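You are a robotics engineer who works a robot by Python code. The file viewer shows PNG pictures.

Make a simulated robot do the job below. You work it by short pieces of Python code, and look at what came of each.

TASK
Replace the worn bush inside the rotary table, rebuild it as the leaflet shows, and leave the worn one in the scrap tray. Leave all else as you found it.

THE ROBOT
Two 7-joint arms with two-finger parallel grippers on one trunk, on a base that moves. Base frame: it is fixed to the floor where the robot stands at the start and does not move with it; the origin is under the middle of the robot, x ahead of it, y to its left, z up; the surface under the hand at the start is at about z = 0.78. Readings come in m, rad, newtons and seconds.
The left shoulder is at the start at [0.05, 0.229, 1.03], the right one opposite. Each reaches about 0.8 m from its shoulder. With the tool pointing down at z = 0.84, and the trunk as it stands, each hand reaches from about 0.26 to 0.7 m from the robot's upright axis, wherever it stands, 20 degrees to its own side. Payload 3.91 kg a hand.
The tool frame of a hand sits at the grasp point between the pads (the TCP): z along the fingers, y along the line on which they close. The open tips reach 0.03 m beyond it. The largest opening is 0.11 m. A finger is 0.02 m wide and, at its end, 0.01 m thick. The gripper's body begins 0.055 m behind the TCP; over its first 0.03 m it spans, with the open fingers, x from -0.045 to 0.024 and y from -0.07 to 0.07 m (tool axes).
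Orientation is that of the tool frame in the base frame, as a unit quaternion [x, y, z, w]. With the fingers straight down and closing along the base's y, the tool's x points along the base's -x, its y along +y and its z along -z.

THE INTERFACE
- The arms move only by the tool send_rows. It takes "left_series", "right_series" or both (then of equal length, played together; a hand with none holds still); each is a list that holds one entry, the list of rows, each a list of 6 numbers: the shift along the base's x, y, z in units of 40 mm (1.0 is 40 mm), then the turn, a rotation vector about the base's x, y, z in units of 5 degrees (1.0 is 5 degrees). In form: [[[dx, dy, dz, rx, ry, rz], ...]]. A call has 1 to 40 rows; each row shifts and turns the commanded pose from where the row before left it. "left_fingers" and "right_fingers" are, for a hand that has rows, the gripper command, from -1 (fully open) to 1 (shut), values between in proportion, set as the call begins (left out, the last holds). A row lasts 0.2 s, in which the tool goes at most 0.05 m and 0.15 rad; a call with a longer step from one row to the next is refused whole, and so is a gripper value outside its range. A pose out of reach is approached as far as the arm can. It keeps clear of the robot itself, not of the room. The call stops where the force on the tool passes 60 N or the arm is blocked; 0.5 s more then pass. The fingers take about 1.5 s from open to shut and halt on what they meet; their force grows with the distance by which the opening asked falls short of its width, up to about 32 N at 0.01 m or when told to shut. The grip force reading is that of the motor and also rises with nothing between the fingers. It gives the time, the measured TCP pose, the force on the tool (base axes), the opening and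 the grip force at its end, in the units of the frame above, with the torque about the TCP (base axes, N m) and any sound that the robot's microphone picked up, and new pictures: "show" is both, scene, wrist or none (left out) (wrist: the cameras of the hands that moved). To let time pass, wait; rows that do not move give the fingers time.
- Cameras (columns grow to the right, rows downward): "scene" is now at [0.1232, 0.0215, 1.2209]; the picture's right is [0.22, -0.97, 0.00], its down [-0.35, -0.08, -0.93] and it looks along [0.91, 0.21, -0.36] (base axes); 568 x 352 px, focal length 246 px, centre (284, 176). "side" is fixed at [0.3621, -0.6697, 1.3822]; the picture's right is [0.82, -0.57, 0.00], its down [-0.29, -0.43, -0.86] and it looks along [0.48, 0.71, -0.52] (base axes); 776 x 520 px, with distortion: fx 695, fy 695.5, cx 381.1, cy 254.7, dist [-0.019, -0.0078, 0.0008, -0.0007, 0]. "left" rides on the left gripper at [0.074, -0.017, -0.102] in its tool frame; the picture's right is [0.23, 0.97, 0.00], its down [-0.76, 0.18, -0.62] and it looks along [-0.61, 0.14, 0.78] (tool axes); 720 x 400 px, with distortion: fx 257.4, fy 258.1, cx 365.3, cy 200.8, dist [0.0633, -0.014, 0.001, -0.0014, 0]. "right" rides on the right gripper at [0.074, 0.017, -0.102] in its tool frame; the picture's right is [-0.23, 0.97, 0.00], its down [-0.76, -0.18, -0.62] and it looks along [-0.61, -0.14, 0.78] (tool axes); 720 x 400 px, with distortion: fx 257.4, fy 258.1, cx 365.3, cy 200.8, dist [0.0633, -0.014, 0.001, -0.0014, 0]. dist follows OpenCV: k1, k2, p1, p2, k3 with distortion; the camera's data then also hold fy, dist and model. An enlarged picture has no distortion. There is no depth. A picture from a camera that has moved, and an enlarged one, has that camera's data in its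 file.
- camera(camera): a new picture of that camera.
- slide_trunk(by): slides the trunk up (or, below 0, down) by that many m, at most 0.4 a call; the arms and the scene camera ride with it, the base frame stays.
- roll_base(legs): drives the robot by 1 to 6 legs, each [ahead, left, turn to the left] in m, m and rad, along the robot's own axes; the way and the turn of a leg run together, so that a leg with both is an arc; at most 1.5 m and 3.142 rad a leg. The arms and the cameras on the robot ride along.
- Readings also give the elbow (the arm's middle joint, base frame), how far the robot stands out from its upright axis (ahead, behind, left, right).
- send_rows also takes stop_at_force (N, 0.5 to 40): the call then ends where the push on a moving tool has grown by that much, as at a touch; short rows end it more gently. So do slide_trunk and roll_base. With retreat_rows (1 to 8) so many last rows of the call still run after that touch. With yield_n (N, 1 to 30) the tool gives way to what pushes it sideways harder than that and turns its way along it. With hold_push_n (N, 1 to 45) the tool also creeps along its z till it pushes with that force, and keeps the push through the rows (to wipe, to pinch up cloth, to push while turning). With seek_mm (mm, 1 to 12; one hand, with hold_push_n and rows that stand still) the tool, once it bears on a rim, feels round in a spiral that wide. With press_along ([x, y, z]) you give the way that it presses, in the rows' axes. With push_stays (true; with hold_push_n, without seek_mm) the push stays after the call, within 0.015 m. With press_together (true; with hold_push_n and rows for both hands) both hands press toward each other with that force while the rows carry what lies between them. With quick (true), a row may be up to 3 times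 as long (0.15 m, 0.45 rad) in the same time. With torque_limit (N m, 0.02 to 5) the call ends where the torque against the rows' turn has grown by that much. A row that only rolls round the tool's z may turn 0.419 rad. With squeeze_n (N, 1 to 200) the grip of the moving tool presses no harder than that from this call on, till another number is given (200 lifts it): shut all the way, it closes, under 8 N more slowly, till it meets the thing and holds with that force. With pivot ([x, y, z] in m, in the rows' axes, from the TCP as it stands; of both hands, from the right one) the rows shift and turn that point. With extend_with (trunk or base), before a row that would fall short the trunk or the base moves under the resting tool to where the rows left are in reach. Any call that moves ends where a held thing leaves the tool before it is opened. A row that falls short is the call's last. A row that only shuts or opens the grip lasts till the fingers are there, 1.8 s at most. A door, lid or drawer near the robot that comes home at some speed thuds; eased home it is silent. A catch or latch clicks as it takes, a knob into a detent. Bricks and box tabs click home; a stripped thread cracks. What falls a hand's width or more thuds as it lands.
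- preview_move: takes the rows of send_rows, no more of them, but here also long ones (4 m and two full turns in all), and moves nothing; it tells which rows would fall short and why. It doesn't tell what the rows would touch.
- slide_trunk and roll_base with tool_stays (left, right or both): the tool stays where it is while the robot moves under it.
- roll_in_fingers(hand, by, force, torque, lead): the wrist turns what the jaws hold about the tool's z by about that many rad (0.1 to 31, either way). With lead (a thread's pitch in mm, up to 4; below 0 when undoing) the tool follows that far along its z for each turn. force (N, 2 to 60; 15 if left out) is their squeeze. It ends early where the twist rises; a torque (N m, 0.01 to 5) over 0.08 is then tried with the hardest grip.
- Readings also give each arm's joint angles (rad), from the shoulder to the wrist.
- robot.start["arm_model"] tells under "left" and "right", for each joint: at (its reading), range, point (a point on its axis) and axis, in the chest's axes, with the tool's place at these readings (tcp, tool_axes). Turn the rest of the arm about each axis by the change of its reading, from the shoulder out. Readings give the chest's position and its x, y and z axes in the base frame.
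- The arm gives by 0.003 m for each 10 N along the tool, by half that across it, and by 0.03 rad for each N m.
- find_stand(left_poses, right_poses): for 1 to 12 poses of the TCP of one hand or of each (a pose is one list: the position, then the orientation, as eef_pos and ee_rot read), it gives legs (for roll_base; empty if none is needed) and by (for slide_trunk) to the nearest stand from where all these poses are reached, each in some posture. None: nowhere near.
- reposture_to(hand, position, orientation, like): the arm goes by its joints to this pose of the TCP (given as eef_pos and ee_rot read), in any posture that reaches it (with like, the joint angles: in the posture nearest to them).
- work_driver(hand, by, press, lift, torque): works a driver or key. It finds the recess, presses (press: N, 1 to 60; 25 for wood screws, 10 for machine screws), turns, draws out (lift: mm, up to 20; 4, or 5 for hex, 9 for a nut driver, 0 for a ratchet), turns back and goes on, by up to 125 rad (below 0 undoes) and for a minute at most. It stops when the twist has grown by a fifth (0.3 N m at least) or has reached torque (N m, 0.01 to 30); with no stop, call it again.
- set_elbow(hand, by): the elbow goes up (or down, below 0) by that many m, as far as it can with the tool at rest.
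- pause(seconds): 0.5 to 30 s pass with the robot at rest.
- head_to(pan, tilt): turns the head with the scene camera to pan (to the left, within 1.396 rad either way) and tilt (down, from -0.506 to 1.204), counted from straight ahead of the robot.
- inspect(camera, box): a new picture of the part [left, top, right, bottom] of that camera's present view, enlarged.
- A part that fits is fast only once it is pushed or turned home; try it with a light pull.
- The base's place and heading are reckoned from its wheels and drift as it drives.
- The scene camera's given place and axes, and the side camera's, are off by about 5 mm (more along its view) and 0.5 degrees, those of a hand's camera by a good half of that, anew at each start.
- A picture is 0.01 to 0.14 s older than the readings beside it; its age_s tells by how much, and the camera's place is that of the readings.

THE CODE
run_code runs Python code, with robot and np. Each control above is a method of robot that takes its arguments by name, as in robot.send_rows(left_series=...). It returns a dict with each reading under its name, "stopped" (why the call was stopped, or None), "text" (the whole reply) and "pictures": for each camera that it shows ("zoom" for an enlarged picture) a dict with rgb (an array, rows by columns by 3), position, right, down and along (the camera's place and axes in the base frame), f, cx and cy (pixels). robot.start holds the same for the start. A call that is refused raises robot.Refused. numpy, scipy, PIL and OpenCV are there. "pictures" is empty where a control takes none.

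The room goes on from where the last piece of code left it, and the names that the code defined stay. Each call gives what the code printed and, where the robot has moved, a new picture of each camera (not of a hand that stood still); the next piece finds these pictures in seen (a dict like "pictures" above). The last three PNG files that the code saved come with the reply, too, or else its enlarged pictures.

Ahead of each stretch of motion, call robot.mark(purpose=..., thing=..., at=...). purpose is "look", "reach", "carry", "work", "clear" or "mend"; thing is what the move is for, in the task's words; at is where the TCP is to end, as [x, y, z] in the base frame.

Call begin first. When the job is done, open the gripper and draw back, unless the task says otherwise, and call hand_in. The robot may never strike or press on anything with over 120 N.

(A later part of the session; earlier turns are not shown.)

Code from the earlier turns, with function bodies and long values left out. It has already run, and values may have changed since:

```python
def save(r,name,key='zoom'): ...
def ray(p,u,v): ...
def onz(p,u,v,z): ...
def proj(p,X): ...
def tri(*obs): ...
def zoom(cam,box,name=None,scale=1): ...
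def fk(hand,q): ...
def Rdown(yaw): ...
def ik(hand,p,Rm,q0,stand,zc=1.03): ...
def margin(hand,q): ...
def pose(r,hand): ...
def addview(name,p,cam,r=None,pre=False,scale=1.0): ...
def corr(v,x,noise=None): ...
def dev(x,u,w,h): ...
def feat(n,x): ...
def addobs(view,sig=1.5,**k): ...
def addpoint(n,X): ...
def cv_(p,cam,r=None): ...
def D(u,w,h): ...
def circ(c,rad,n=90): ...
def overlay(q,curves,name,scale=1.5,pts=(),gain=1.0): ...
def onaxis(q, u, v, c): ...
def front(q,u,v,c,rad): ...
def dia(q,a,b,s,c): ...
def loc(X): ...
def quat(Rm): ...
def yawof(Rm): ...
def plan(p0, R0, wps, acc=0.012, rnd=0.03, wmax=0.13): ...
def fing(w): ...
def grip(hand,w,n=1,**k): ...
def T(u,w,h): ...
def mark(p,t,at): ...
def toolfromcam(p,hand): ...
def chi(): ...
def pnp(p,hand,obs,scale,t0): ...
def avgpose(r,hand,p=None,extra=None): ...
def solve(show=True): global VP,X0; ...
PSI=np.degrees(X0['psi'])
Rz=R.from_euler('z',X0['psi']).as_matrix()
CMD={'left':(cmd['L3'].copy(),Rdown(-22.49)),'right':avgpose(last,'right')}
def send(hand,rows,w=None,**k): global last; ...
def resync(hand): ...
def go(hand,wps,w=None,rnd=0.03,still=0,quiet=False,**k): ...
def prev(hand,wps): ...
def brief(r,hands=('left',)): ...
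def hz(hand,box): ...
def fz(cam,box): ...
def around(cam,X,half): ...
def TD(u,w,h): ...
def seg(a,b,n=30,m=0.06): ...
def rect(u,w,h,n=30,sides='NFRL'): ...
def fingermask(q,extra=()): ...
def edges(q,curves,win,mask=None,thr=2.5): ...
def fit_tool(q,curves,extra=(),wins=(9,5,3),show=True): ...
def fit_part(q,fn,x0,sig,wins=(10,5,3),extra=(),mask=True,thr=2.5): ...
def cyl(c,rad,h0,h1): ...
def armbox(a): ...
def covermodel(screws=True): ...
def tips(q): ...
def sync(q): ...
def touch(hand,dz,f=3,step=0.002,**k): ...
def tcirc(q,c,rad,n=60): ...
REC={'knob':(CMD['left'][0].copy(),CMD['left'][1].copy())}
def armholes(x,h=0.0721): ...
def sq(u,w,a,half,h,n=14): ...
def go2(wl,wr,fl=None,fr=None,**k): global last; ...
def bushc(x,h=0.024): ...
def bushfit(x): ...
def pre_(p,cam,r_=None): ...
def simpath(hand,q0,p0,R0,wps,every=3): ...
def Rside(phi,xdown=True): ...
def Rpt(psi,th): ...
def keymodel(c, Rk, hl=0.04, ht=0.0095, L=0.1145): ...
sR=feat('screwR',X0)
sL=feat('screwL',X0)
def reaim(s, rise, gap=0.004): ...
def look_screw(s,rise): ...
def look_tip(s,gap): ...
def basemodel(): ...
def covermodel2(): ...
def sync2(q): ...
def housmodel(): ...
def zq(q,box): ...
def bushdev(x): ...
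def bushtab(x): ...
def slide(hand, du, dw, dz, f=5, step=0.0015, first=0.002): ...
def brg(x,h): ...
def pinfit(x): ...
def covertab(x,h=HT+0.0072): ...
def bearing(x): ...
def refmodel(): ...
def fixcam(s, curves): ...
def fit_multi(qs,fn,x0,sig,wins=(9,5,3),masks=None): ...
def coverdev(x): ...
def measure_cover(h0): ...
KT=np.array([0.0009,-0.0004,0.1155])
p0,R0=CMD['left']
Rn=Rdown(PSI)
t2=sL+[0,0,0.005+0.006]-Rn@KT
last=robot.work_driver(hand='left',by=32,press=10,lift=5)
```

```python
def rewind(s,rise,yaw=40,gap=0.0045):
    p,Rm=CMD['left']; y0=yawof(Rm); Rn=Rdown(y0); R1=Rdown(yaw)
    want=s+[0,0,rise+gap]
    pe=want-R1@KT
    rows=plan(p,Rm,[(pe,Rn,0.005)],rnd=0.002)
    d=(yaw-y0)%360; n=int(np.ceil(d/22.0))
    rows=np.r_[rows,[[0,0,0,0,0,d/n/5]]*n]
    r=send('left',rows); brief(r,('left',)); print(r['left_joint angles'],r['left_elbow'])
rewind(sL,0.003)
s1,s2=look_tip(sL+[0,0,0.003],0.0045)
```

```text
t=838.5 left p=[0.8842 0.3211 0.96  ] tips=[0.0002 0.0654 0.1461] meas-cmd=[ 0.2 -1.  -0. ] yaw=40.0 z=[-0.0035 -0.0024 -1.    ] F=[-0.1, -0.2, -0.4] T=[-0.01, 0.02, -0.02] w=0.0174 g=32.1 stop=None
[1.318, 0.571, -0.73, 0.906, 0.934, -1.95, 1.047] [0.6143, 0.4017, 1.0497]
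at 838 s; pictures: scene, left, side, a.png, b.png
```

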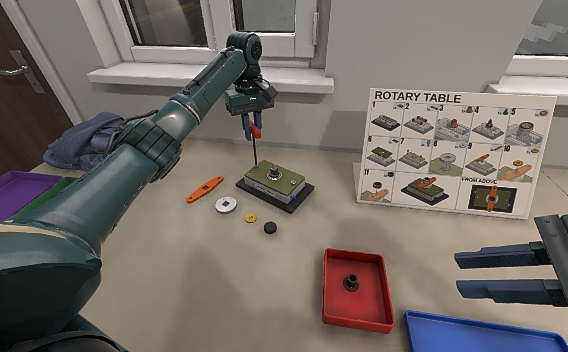

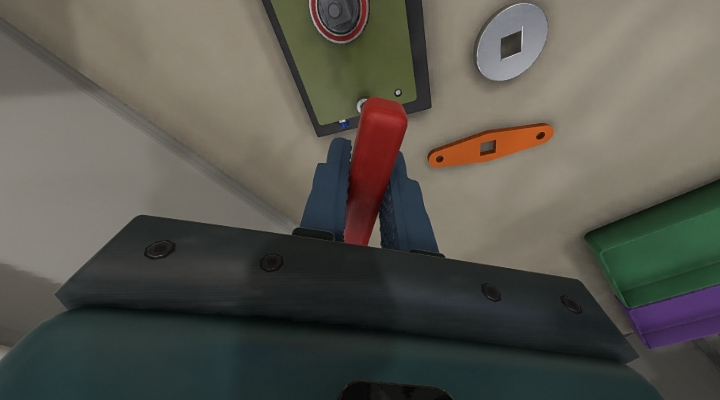

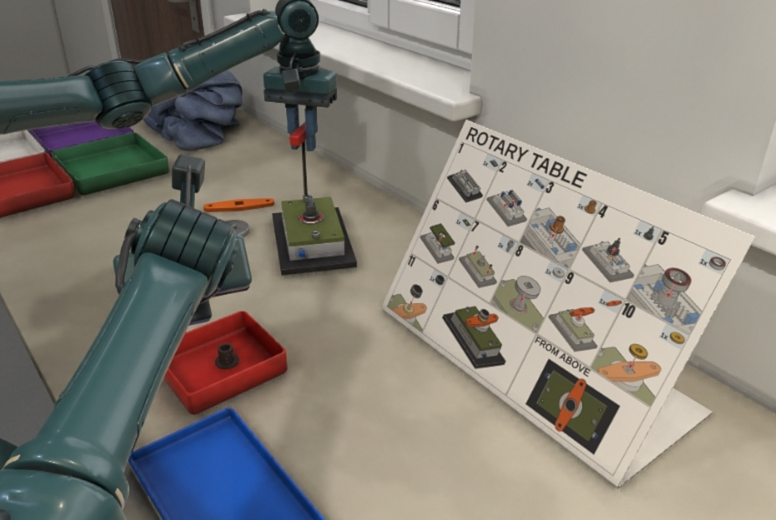

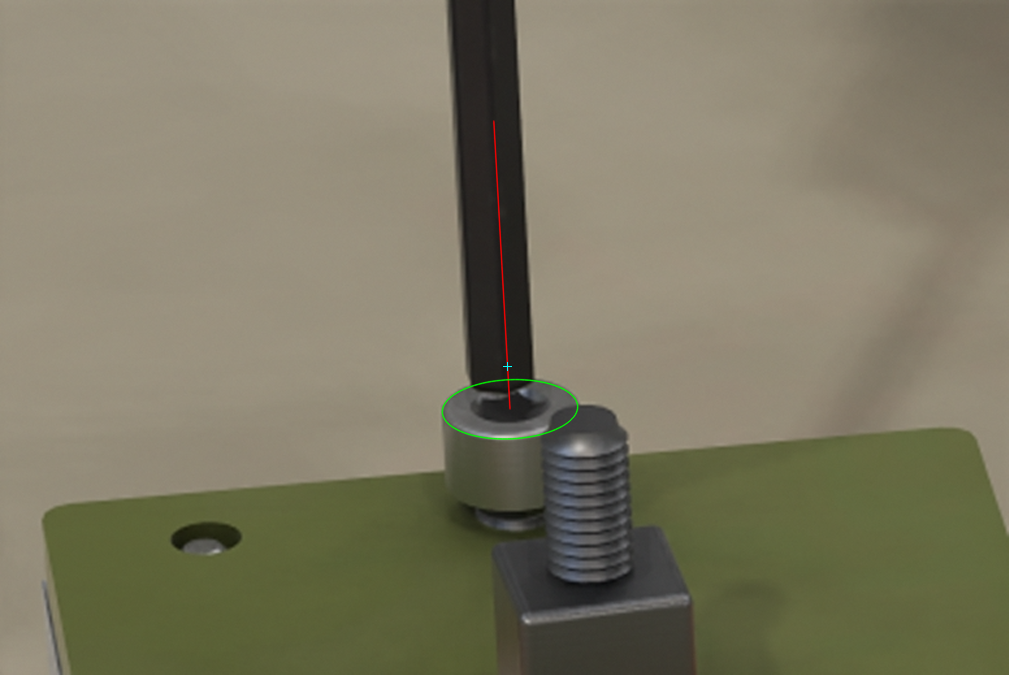

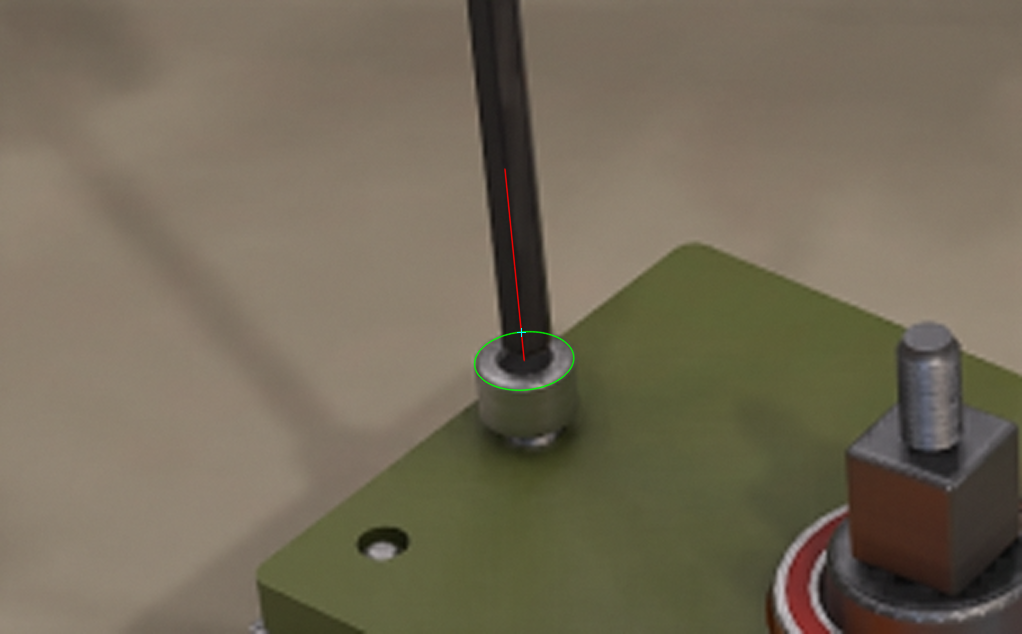

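```python
last=robot.set_elbow(hand='left',by=0.085); brief(last,('left',)); print(last['left_joint angles'],last['left_elbow'])
s1,s2=look_tip(sL+[0,0,0.003],0.0045)
```

```text
t=840.4 left p=[0.8862 0.3202 0.9606] tips=[0.0023 0.0655 0.1467] meas-cmd=[ 2.3 -1.1  0.6] yaw=40.1 z=[-0.0001  0.0046 -1.    ] F=[0.4, 0.8, -1.1] T=[-0.05, 0.0, 0.01] w=0.0174 g=31.7 stop=None
[1.691, 0.691, -1.663, 0.908, 1.649, -1.618, 1.148] [0.606, 0.4307, 1.1343]
at 840 s; pictures: scene, side, a.png, b.png
```

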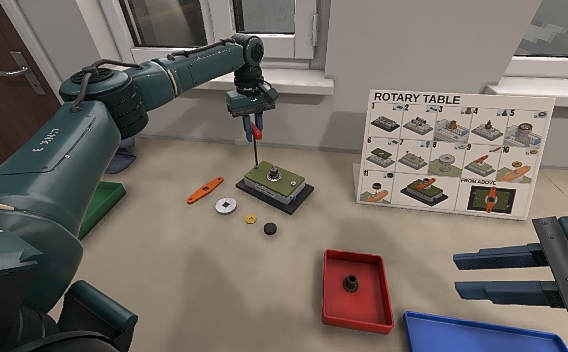

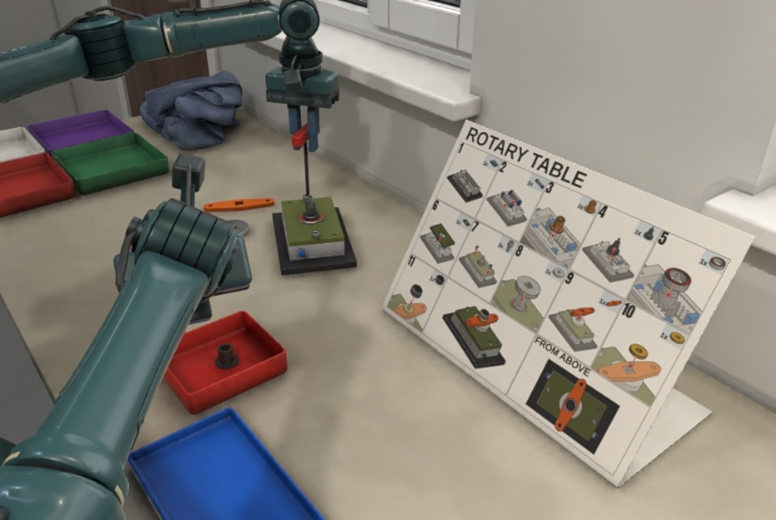

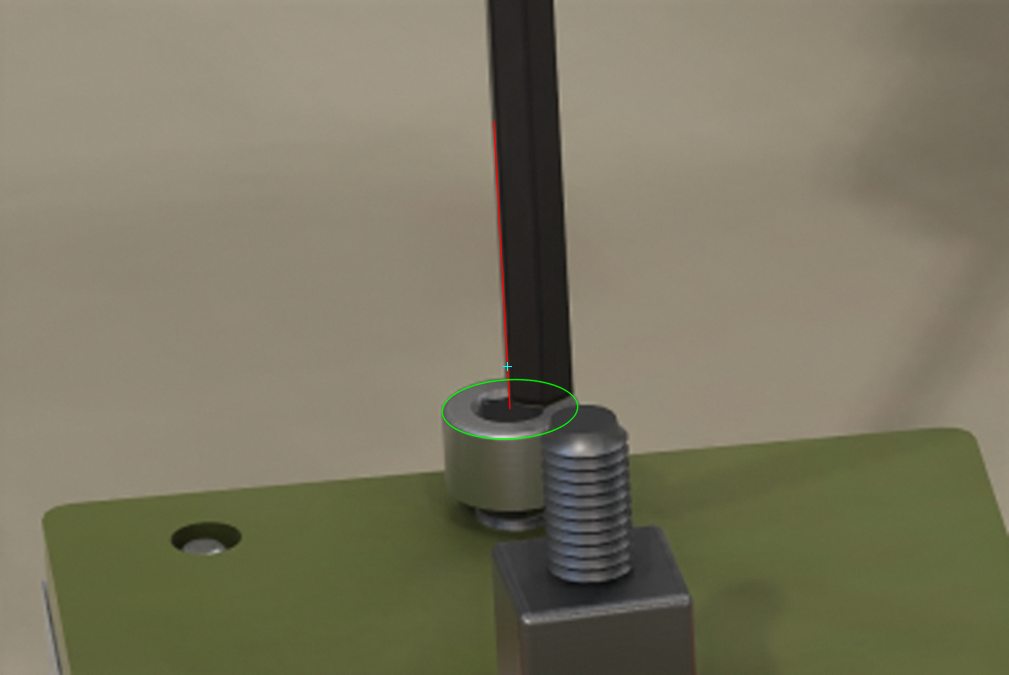

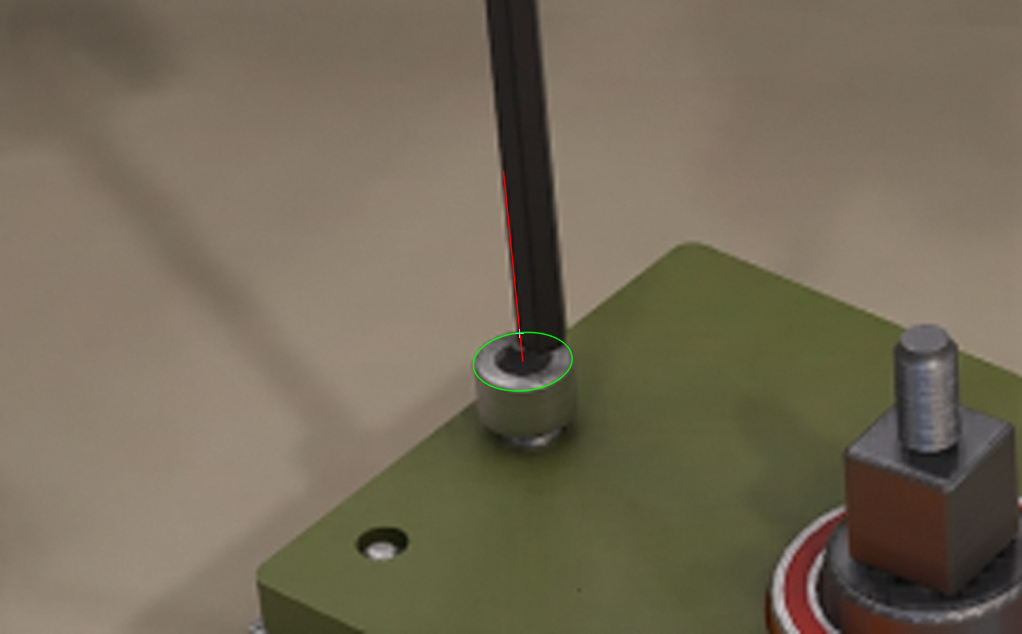

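```python
X,res=tri((s1,540/1.3,393/1.3),(s2,541/1.8,340/1.8))
o=Rz.T@(X-sL-[0,0,0.003]); print(o*1e3,res)
d=np.array([-o[0]*0.7,-o[1]*0.7,0.005-o[2]]); print(d*1e3)
go('left',[(CMD['left'][0]+Rz@d,None,0.005)])
s1,s2=look_tip(sL+[0,0,0.003],0.005)
```

```text
[ 2.8425 -0.9896  1.9796] [0.1, 0.1]
[-1.9897  0.6927  3.0204]
t=840.9 left p=[0.8841 0.3222 0.9637] tips=[-0.0002  0.0663  0.1498] meas-cmd=[ 1.6 -0.7  0.7] yaw=40.0 z=[ 0.0017 -0.0054 -1.    ] F=[0.3, 0.5, -0.6] T=[-0.01, 0.04, -0.01] w=0.0174 g=32.3 stop=None
at 841 s; pictures: scene, left, side, a.png, b.png
```

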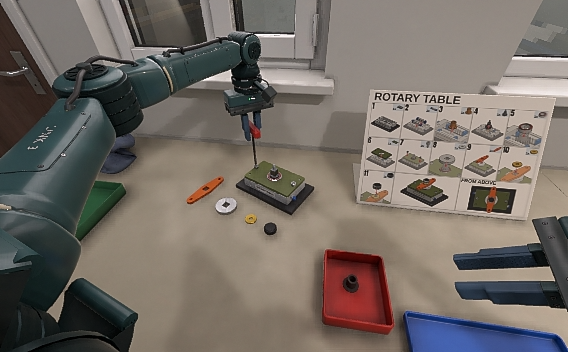

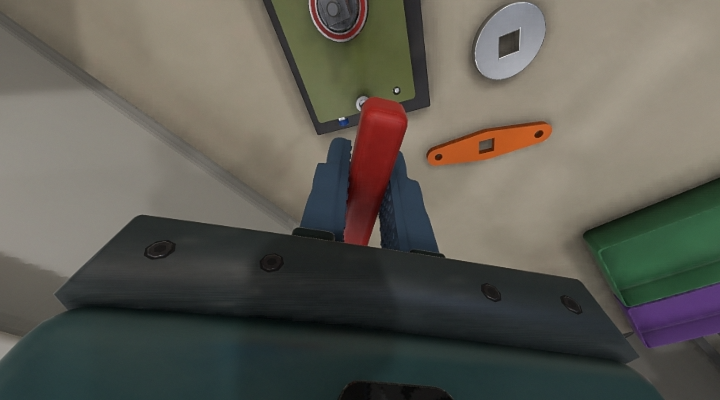

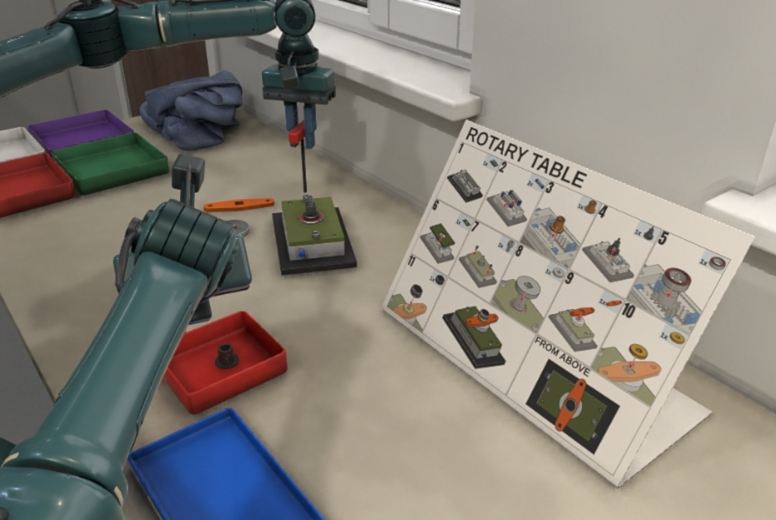

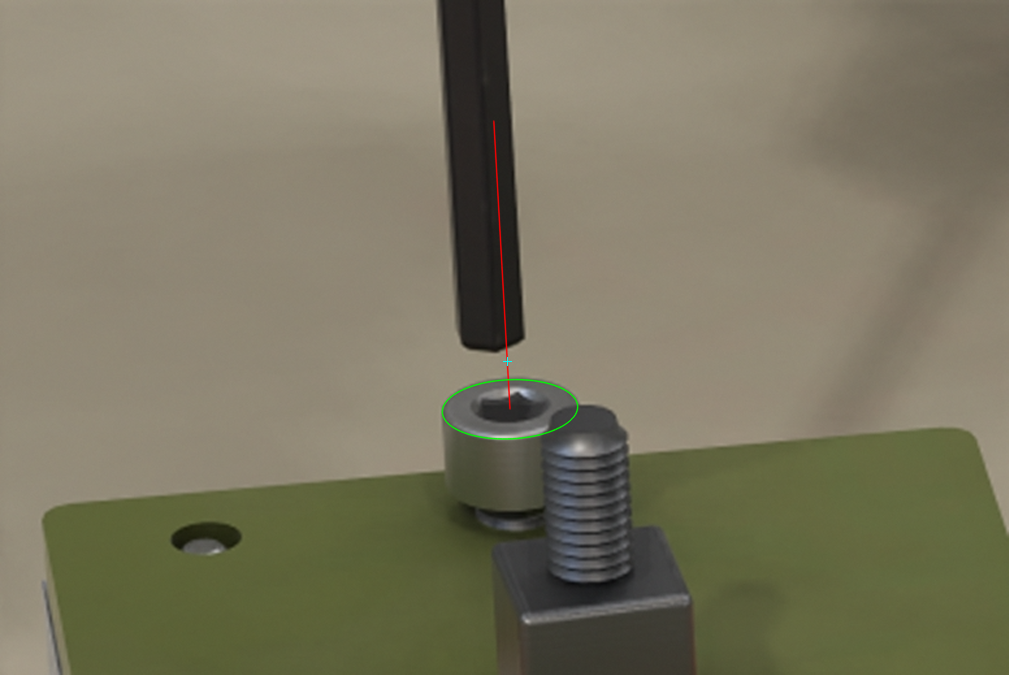

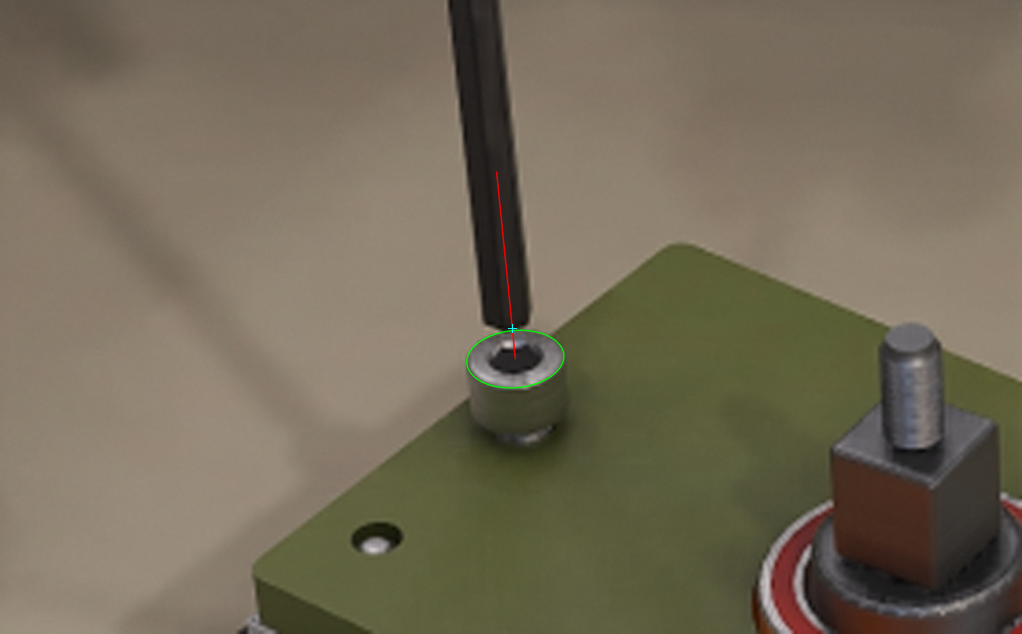

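```python
last=robot.work_driver(hand='left',by=22,press=10,lift=5)
print(last['text'][880:]); resync('left'); brief(last,('left',)); print(last['left_joint angles'],last['left_elbow'])
s1,s2=look_screw(sL,0.0)
```

```text
head pan, tilt: [0.45, 0.681]
turned: 13.387
t=899.1 left p=[0.8839 0.3229 0.9568] tips=[-0.0009  0.0671  0.1429] meas-cmd=[0. 0. 0.] yaw=-152.0 z=[-0.0068  0.0036 -1.    ] F=[0.0, -0.3, -0.1] T=[-0.01, 0.02, -0.03] w=0.0174 g=32.0 stop=None
  >> turned: 13.387
[1.431, 0.651, -1.061, 0.908, 1.211, -1.834, -2.241] [0.6124, 0.4211, 1.0735]
at 899 s; pictures: scene, left, side, a.png, b.png
```

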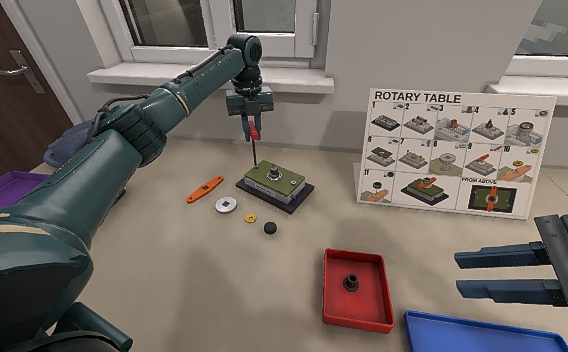

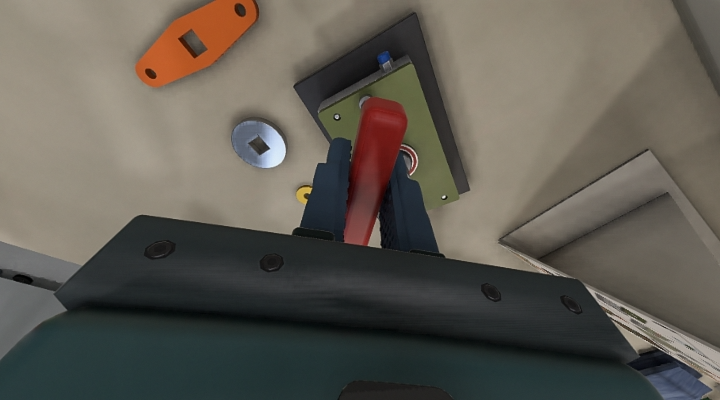

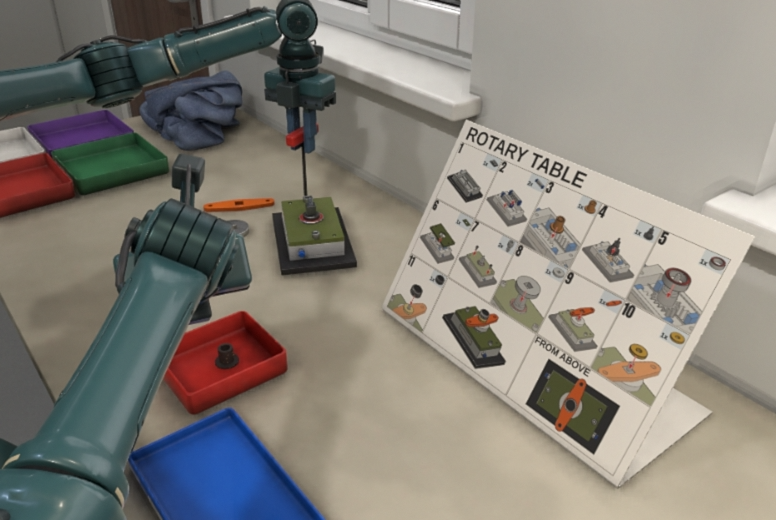

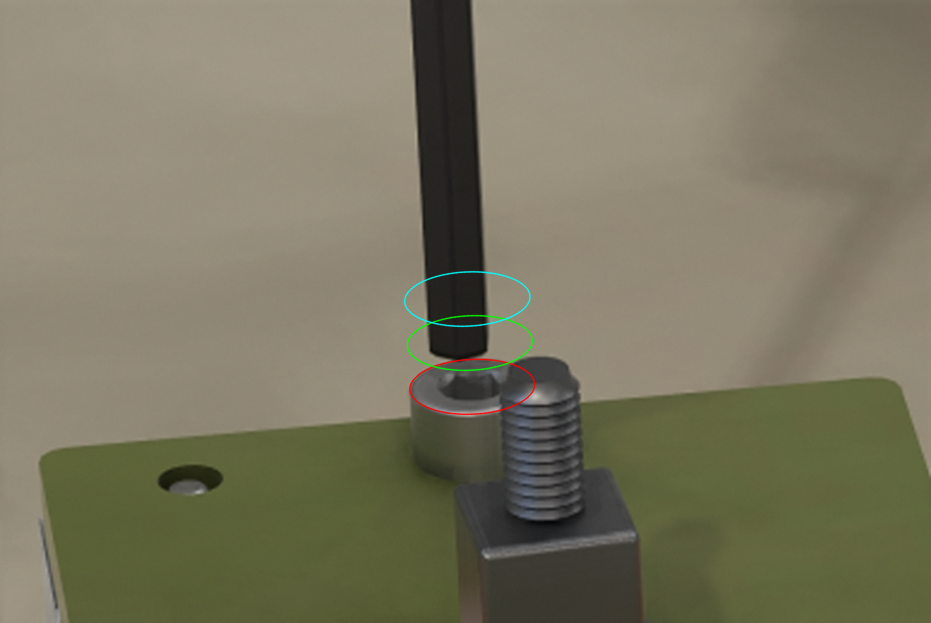

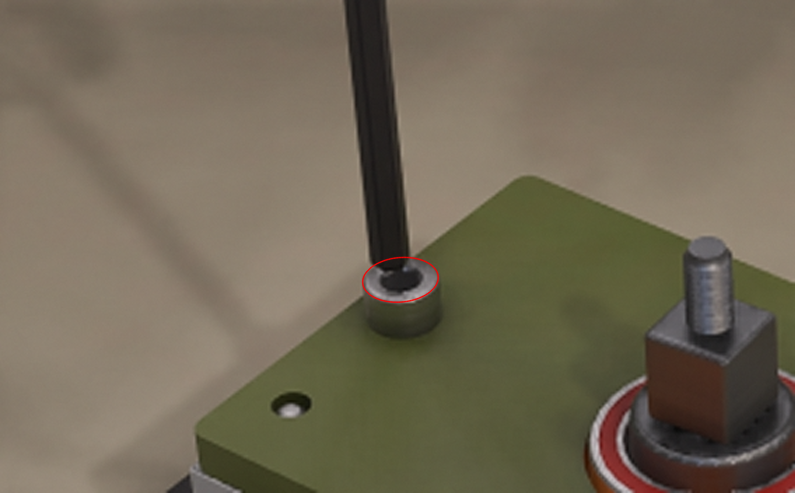

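```python
print([j['range'] for j in robot.start['arm_model']['left']['joints']] if 'joints' in robot.start['arm_model']['left'] else robot.start['arm_model']['left'])
rewind(sL+Rz@[0.0003,0,0],0.0001,yaw=40,gap=0.006)
s1,s2=look_tip(sL,0.006)
```

```text
{'at': [-0.65258, 2.28586, 0.62797, 1.66906, 2.11063, -1.38003, 0.48468], 'range': [[-1.15192, 2.96706], [-0.40143, 2.56563], [-2.56563, 2.56563], [0.03491, 2.51327], [-2.86234, 2.86234], [-2.00713, 2.00713], [-3.00197, 3.00197]], 'point': [[0.05, 0.1646, 0.0], [0.05, 0.229, 0.0], [0.087, 0.2992, 0.0484], [0.1917, 0.4554, 0.1587], [0.2848, 0.4257, 0.1506], [0.462, 0.3324, 0.112], [0.462, 0.3324, 0.057]], 'axis': [[0.0, -1.0, 0.0], [0.7945, 0.0, -0.6073], [-0.3982, -0.7551, -0.5209], [0.0957, 0.5306, -0.8422], [-0.8688, 0.4574, 0.1895], [-0.4659, -0.8848, -0.0001], [-0.0001, -0.0001, 1.0]], 'slides': [False, False, False, False, False, False, False], 'tcp': [0.4621, 0.3324, -0.078], 'tool_axes': [[-1.0, 0.0, -0.0001], [0.0, 1.0, 0.0001], [0.0001, 0.0001, -1.0]]}
t=901.6 left p=[0.8855 0.3203 0.9586] tips=[0.0016 0.0654 0.1447] meas-cmd=[ 1.4 -1.3  0. ] yaw=39.8 z=[-0.0007  0.0045 -1.    ] F=[-0.5, 0.1, 0.1] T=[0.02, 0.02, -0.02] w=0.0174 g=31.7 stop=None
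[1.321, 0.576, -0.752, 0.908, 0.946, -1.939, 1.049] [0.6145, 0.4045, 1.0516]
at 902 s; pictures: scene, left, side, a.png, b.png
```

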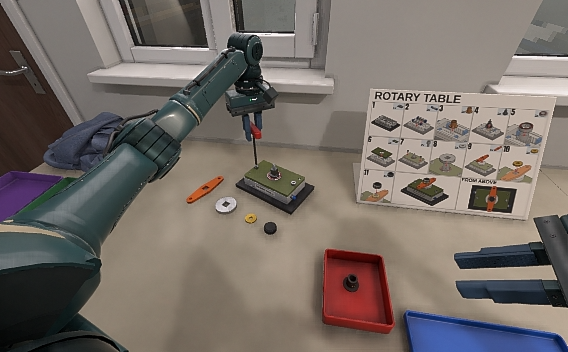

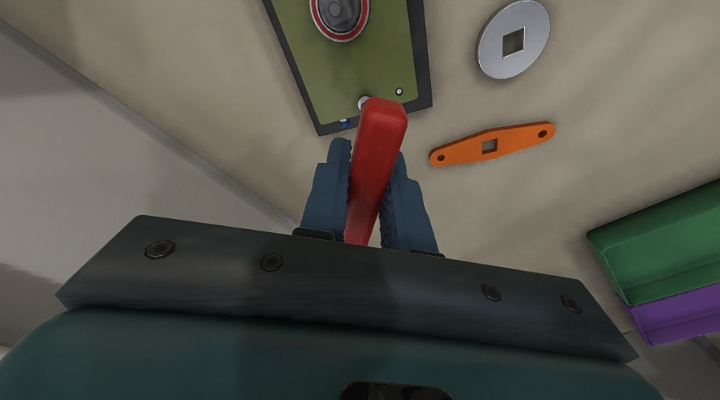

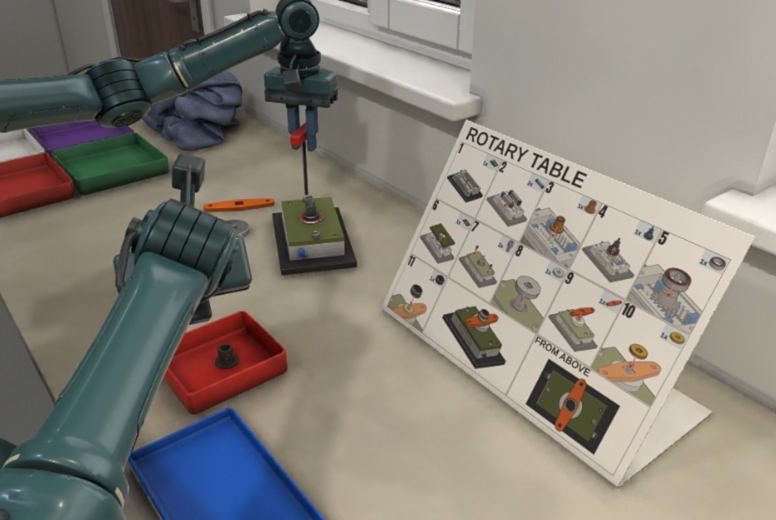

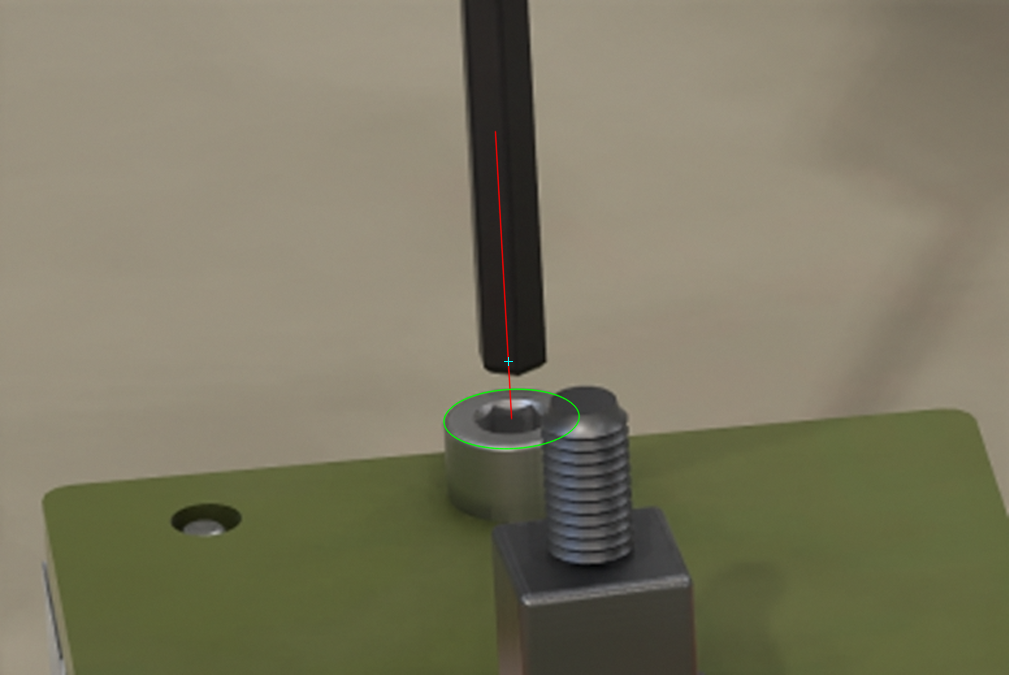

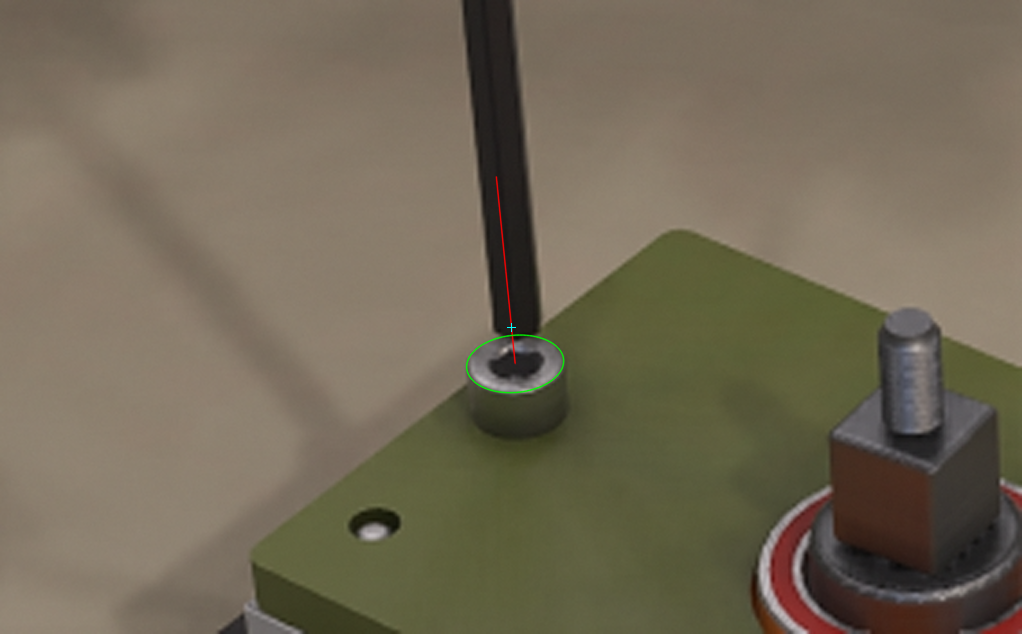

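```python
last=robot.work_driver(hand='left',by=7,press=10,lift=5)
print(last['text'][880:]); resync('left'); brief(last,('left',)); print(last['left_joint angles'],last['left_elbow'])
s1,s2=look_screw(sL,0.0)
```

```text
0, 1.0]]
head pan, tilt: [0.45, 0.681]
turned: 0.349
stopped: the grip bears no more twist
t=914.5 left p=[0.8856 0.321  0.948 ] tips=[0.0018 0.066  0.1341] meas-cmd=[0. 0. 0.] yaw=-35.9 z=[ 0.0097 -0.0039 -0.9999] F=[-0.2, 0.3, -1.1] T=[0.01, -0.04, 0.02] w=0.0175 g=32.2 stop=the grip bears no more twist
  >> turned: 0.349 | stopped: the grip bears no more twist
[1.325, 0.616, -0.845, 0.934, 1.038, -1.88, -0.239] [0.6112, 0.417, 1.0551]
at 915 s; pictures: scene, left, side, a.png, b.png
```

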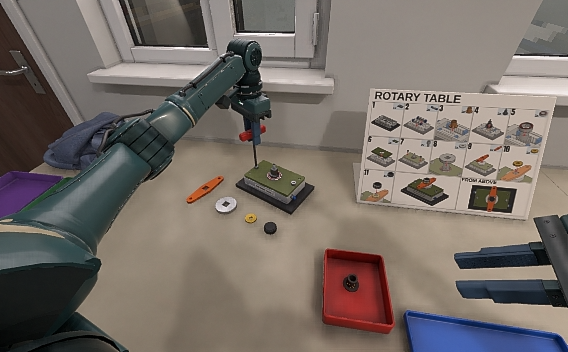

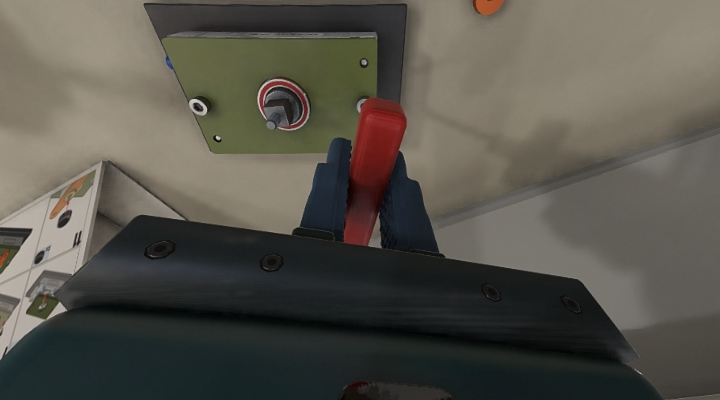

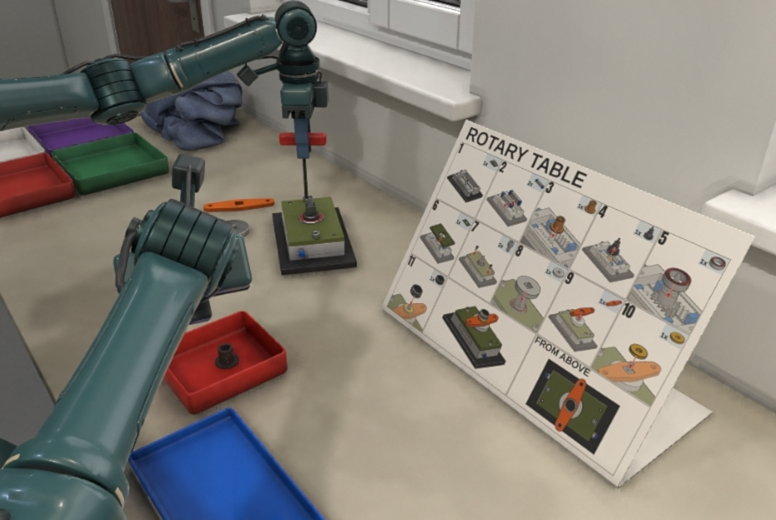

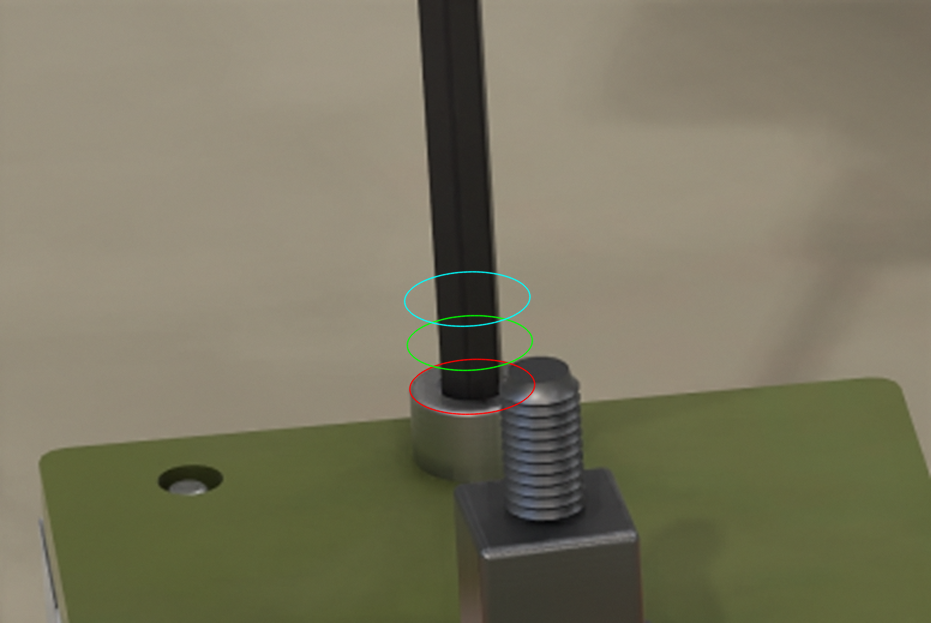

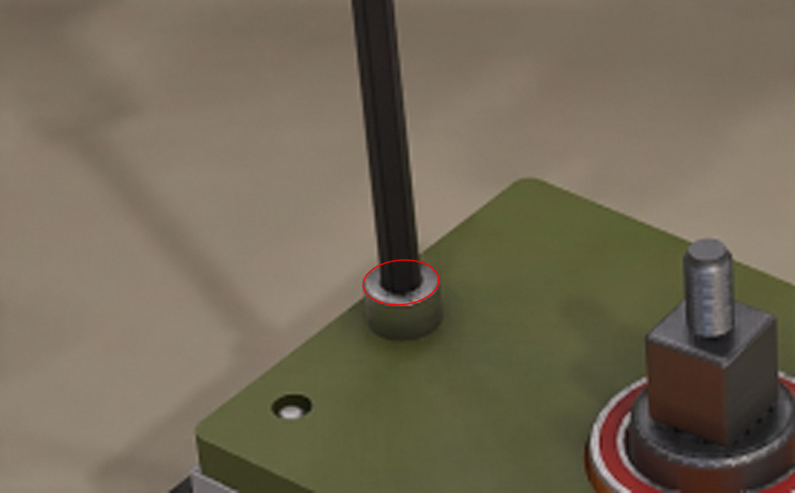

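```python
p0,R0=CMD['left']; lh,Rlh=REC['ho_l3']; rh,Rrh=REC['ho_r3']
print(REC['key'],REC['ho_r'],REC['ho_r2'],REC['ho_r3'],CMD['right'])
wl=[(p0+[0,0,0.012],None,0.008),(p0+[0,0,0.075],None,0.025),(lh+[0.03,0.04,0.005],Rlh,0.04),(lh,None,0.025)]
print(prev('left',wl))
```

```text
(array([ 0.5091, -0.135 ,  0.817 ]), array([[ 0.0477, -0.9989,  0.    ],
       [-0.9989, -0.0477, -0.    ],
       [-0.    , -0.    , -1.    ]])) (array([0.66, 0.03, 0.95]), array([[ 0.1446,  0.9744,  0.1723],
       [ 0.6263, -0.225 ,  0.7464],
       [ 0.766 , -0.    , -0.6428]])) (array([0.6595, 0.0298, 1.0003]), array([[ 0.1446,  0.9744,  0.1723],
       [ 0.6263, -0.225 ,  0.7464],
       [ 0.766 , -0.    , -0.6428]])) (array([0.6595, 0.0298, 1.0003]), array([[ 0.1446,  0.9744,  0.1723],
       [ 0.6263, -0.225 ,  0.7464],
       [ 0.766 , -0.    , -0.6428]])) (array([ 0.53 , -0.085,  1.   ]), array([[ 0.1446,  0.9744,  0.1723],
       [ 0.6263, -0.225 ,  0.7464],
       [ 0.766 , -0.    , -0.6428]]))
16 every row is in reach
None
at 915 s; pictures: scene, side
```

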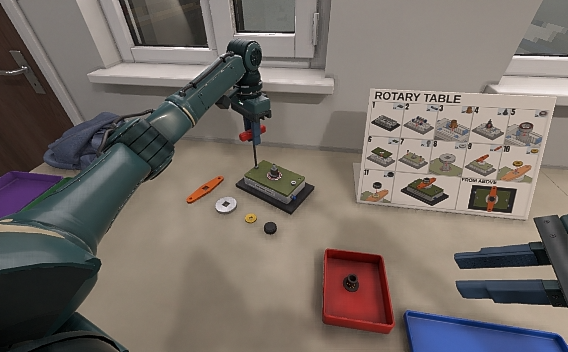

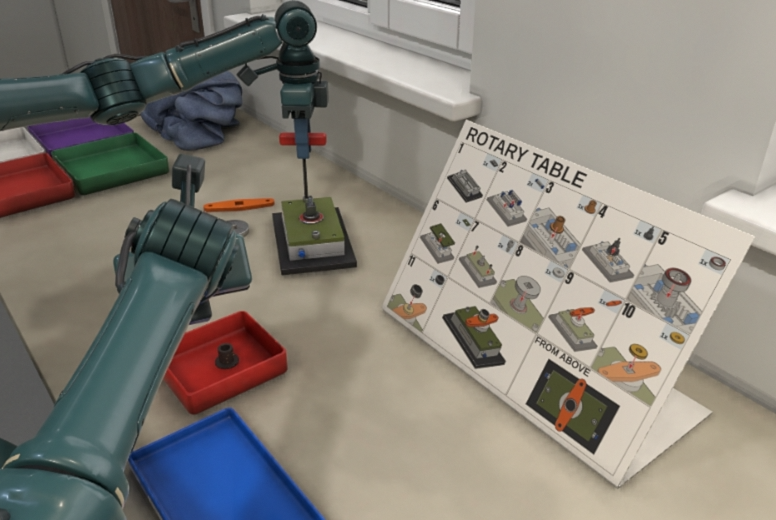

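```python
mark('carry','hex key back to the right hand',lh)
wr=[(rh-Rrh[:,2]*0.06,None,0.012)]
go2(wl,wr)
qr=hz('right',[215,40,515,300])
tp,tR=avgpose(last,'left'); rp,rR=avgpose(last,'right')
kc=tp+tR@[0.0008,-0.0003,0.003]
print('shaft in right frame',rR.T@(kc-rp)*1e3, rR.T@tR[:,2])
overlay(qr,keymodel(kc,tR,ht=.009,L=0.1125),'a.png',1.0)
```

```text
t=918.1 left p=[0.6696 0.0825 1.0336] tips=[-0.1035 -0.256   0.2267] meas-cmd=[-0.2 -2.8 -0.1] yaw=-13.4 z=[-0.1475 -0.6229 -0.7682] F=[0.5, -0.1, -0.7] T=[0.0, -0.01, -0.01] w=0.0174 g=32.0 stop=None
t=918.1 right p=[ 0.6487 -0.0136  1.0386] tips=[-0.0929 -0.3112  0.2354] meas-cmd=[-1.1  1.1 -0.2] yaw=-103.1 z=[ 0.1733  0.7463 -0.6427] F=[0.3, -0.3, 0.1] T=[-0.01, -0.01, 0.03] w=0.0301 g=0.0 stop=None
shaft in right frame [56.4152 -2.1994 78.2477] [-1.     -0.0011  0.0033]
at 918 s; pictures: scene, right, left, side, a.png
```

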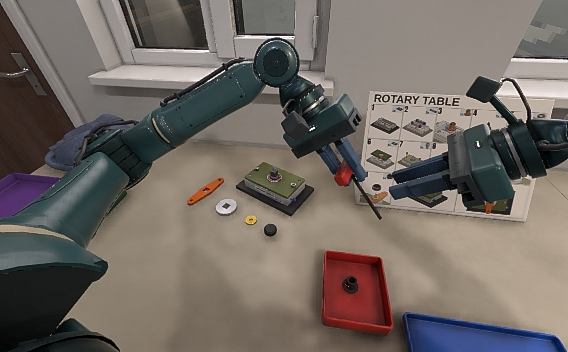

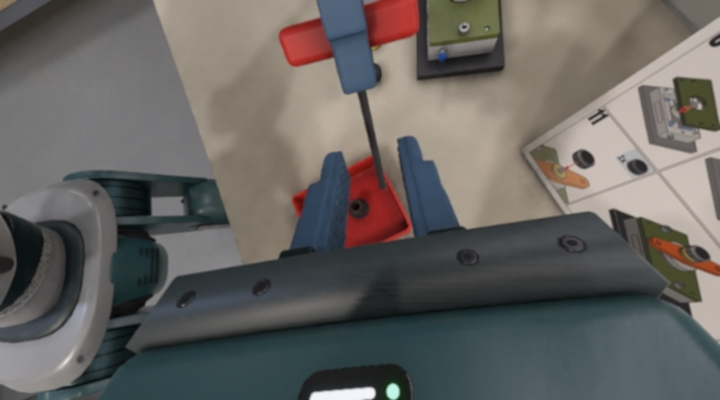

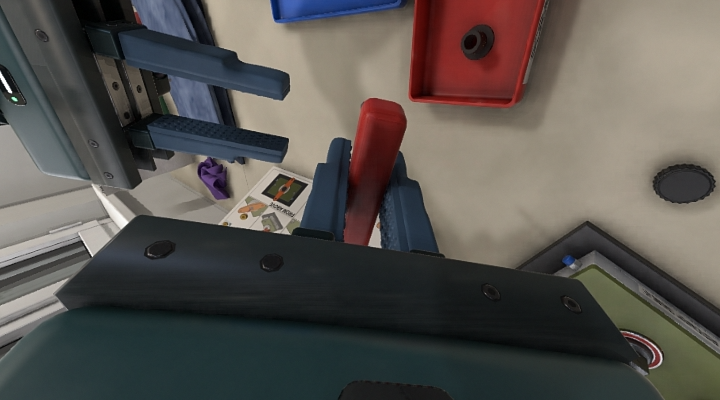

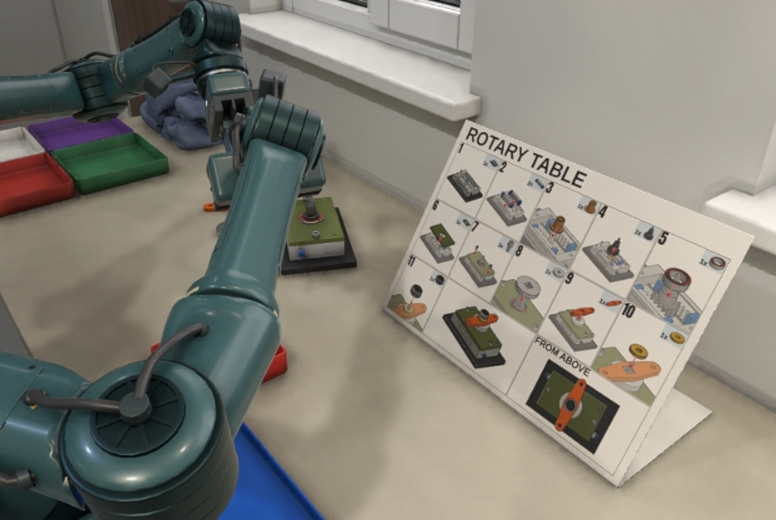

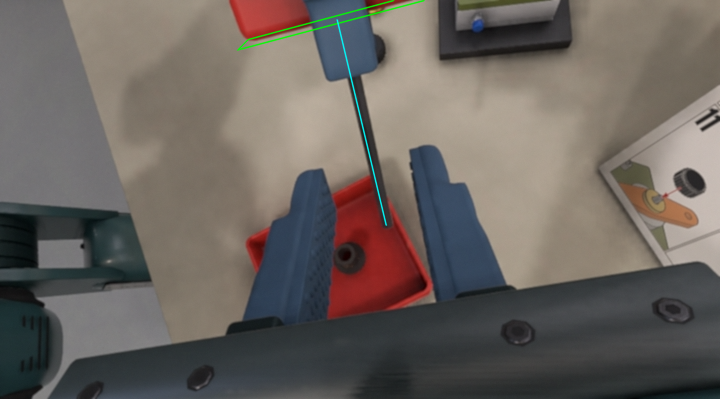

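```python
pr,Rr=CMD['right']; tgt=pr+Rr@[-0.002,0,0.0568]
mark('reach','hex key shaft',tgt)
go('right',[(tgt-Rr[:,2]*0.015,None,0.02),(tgt,None,0.008)])
qr=hz('right',[215,40,515,300]); rp,rR=avgpose(last,'right'); tp,tR=avgpose(last,'left')
kc=tp+tR@[0.0008,-0.0003,0.003]
print('shaft in right frame',rR.T@(kc-rp)*1e3)
overlay(qr,[np.array([rp+rR@[x,0,0.022] for x in(-0.05,0.05)])],'a.png',1.0)
```

```text
t=919.4 right p=[0.6585 0.0263 1.0004] tips=[-0.0992 -0.2706  0.1972] meas-cmd=[-0.3  0.1 -0.4] yaw=-103.0 z=[ 0.1715  0.7467 -0.6427] F=[-0.3, 0.1, -0.4] T=[-0.03, 0.03, 0.05] w=0.0301 g=0.0 stop=None
shaft in right frame [60.5269 -2.3993 22.8454]
at 919 s; pictures: scene, right, side, a.png
```

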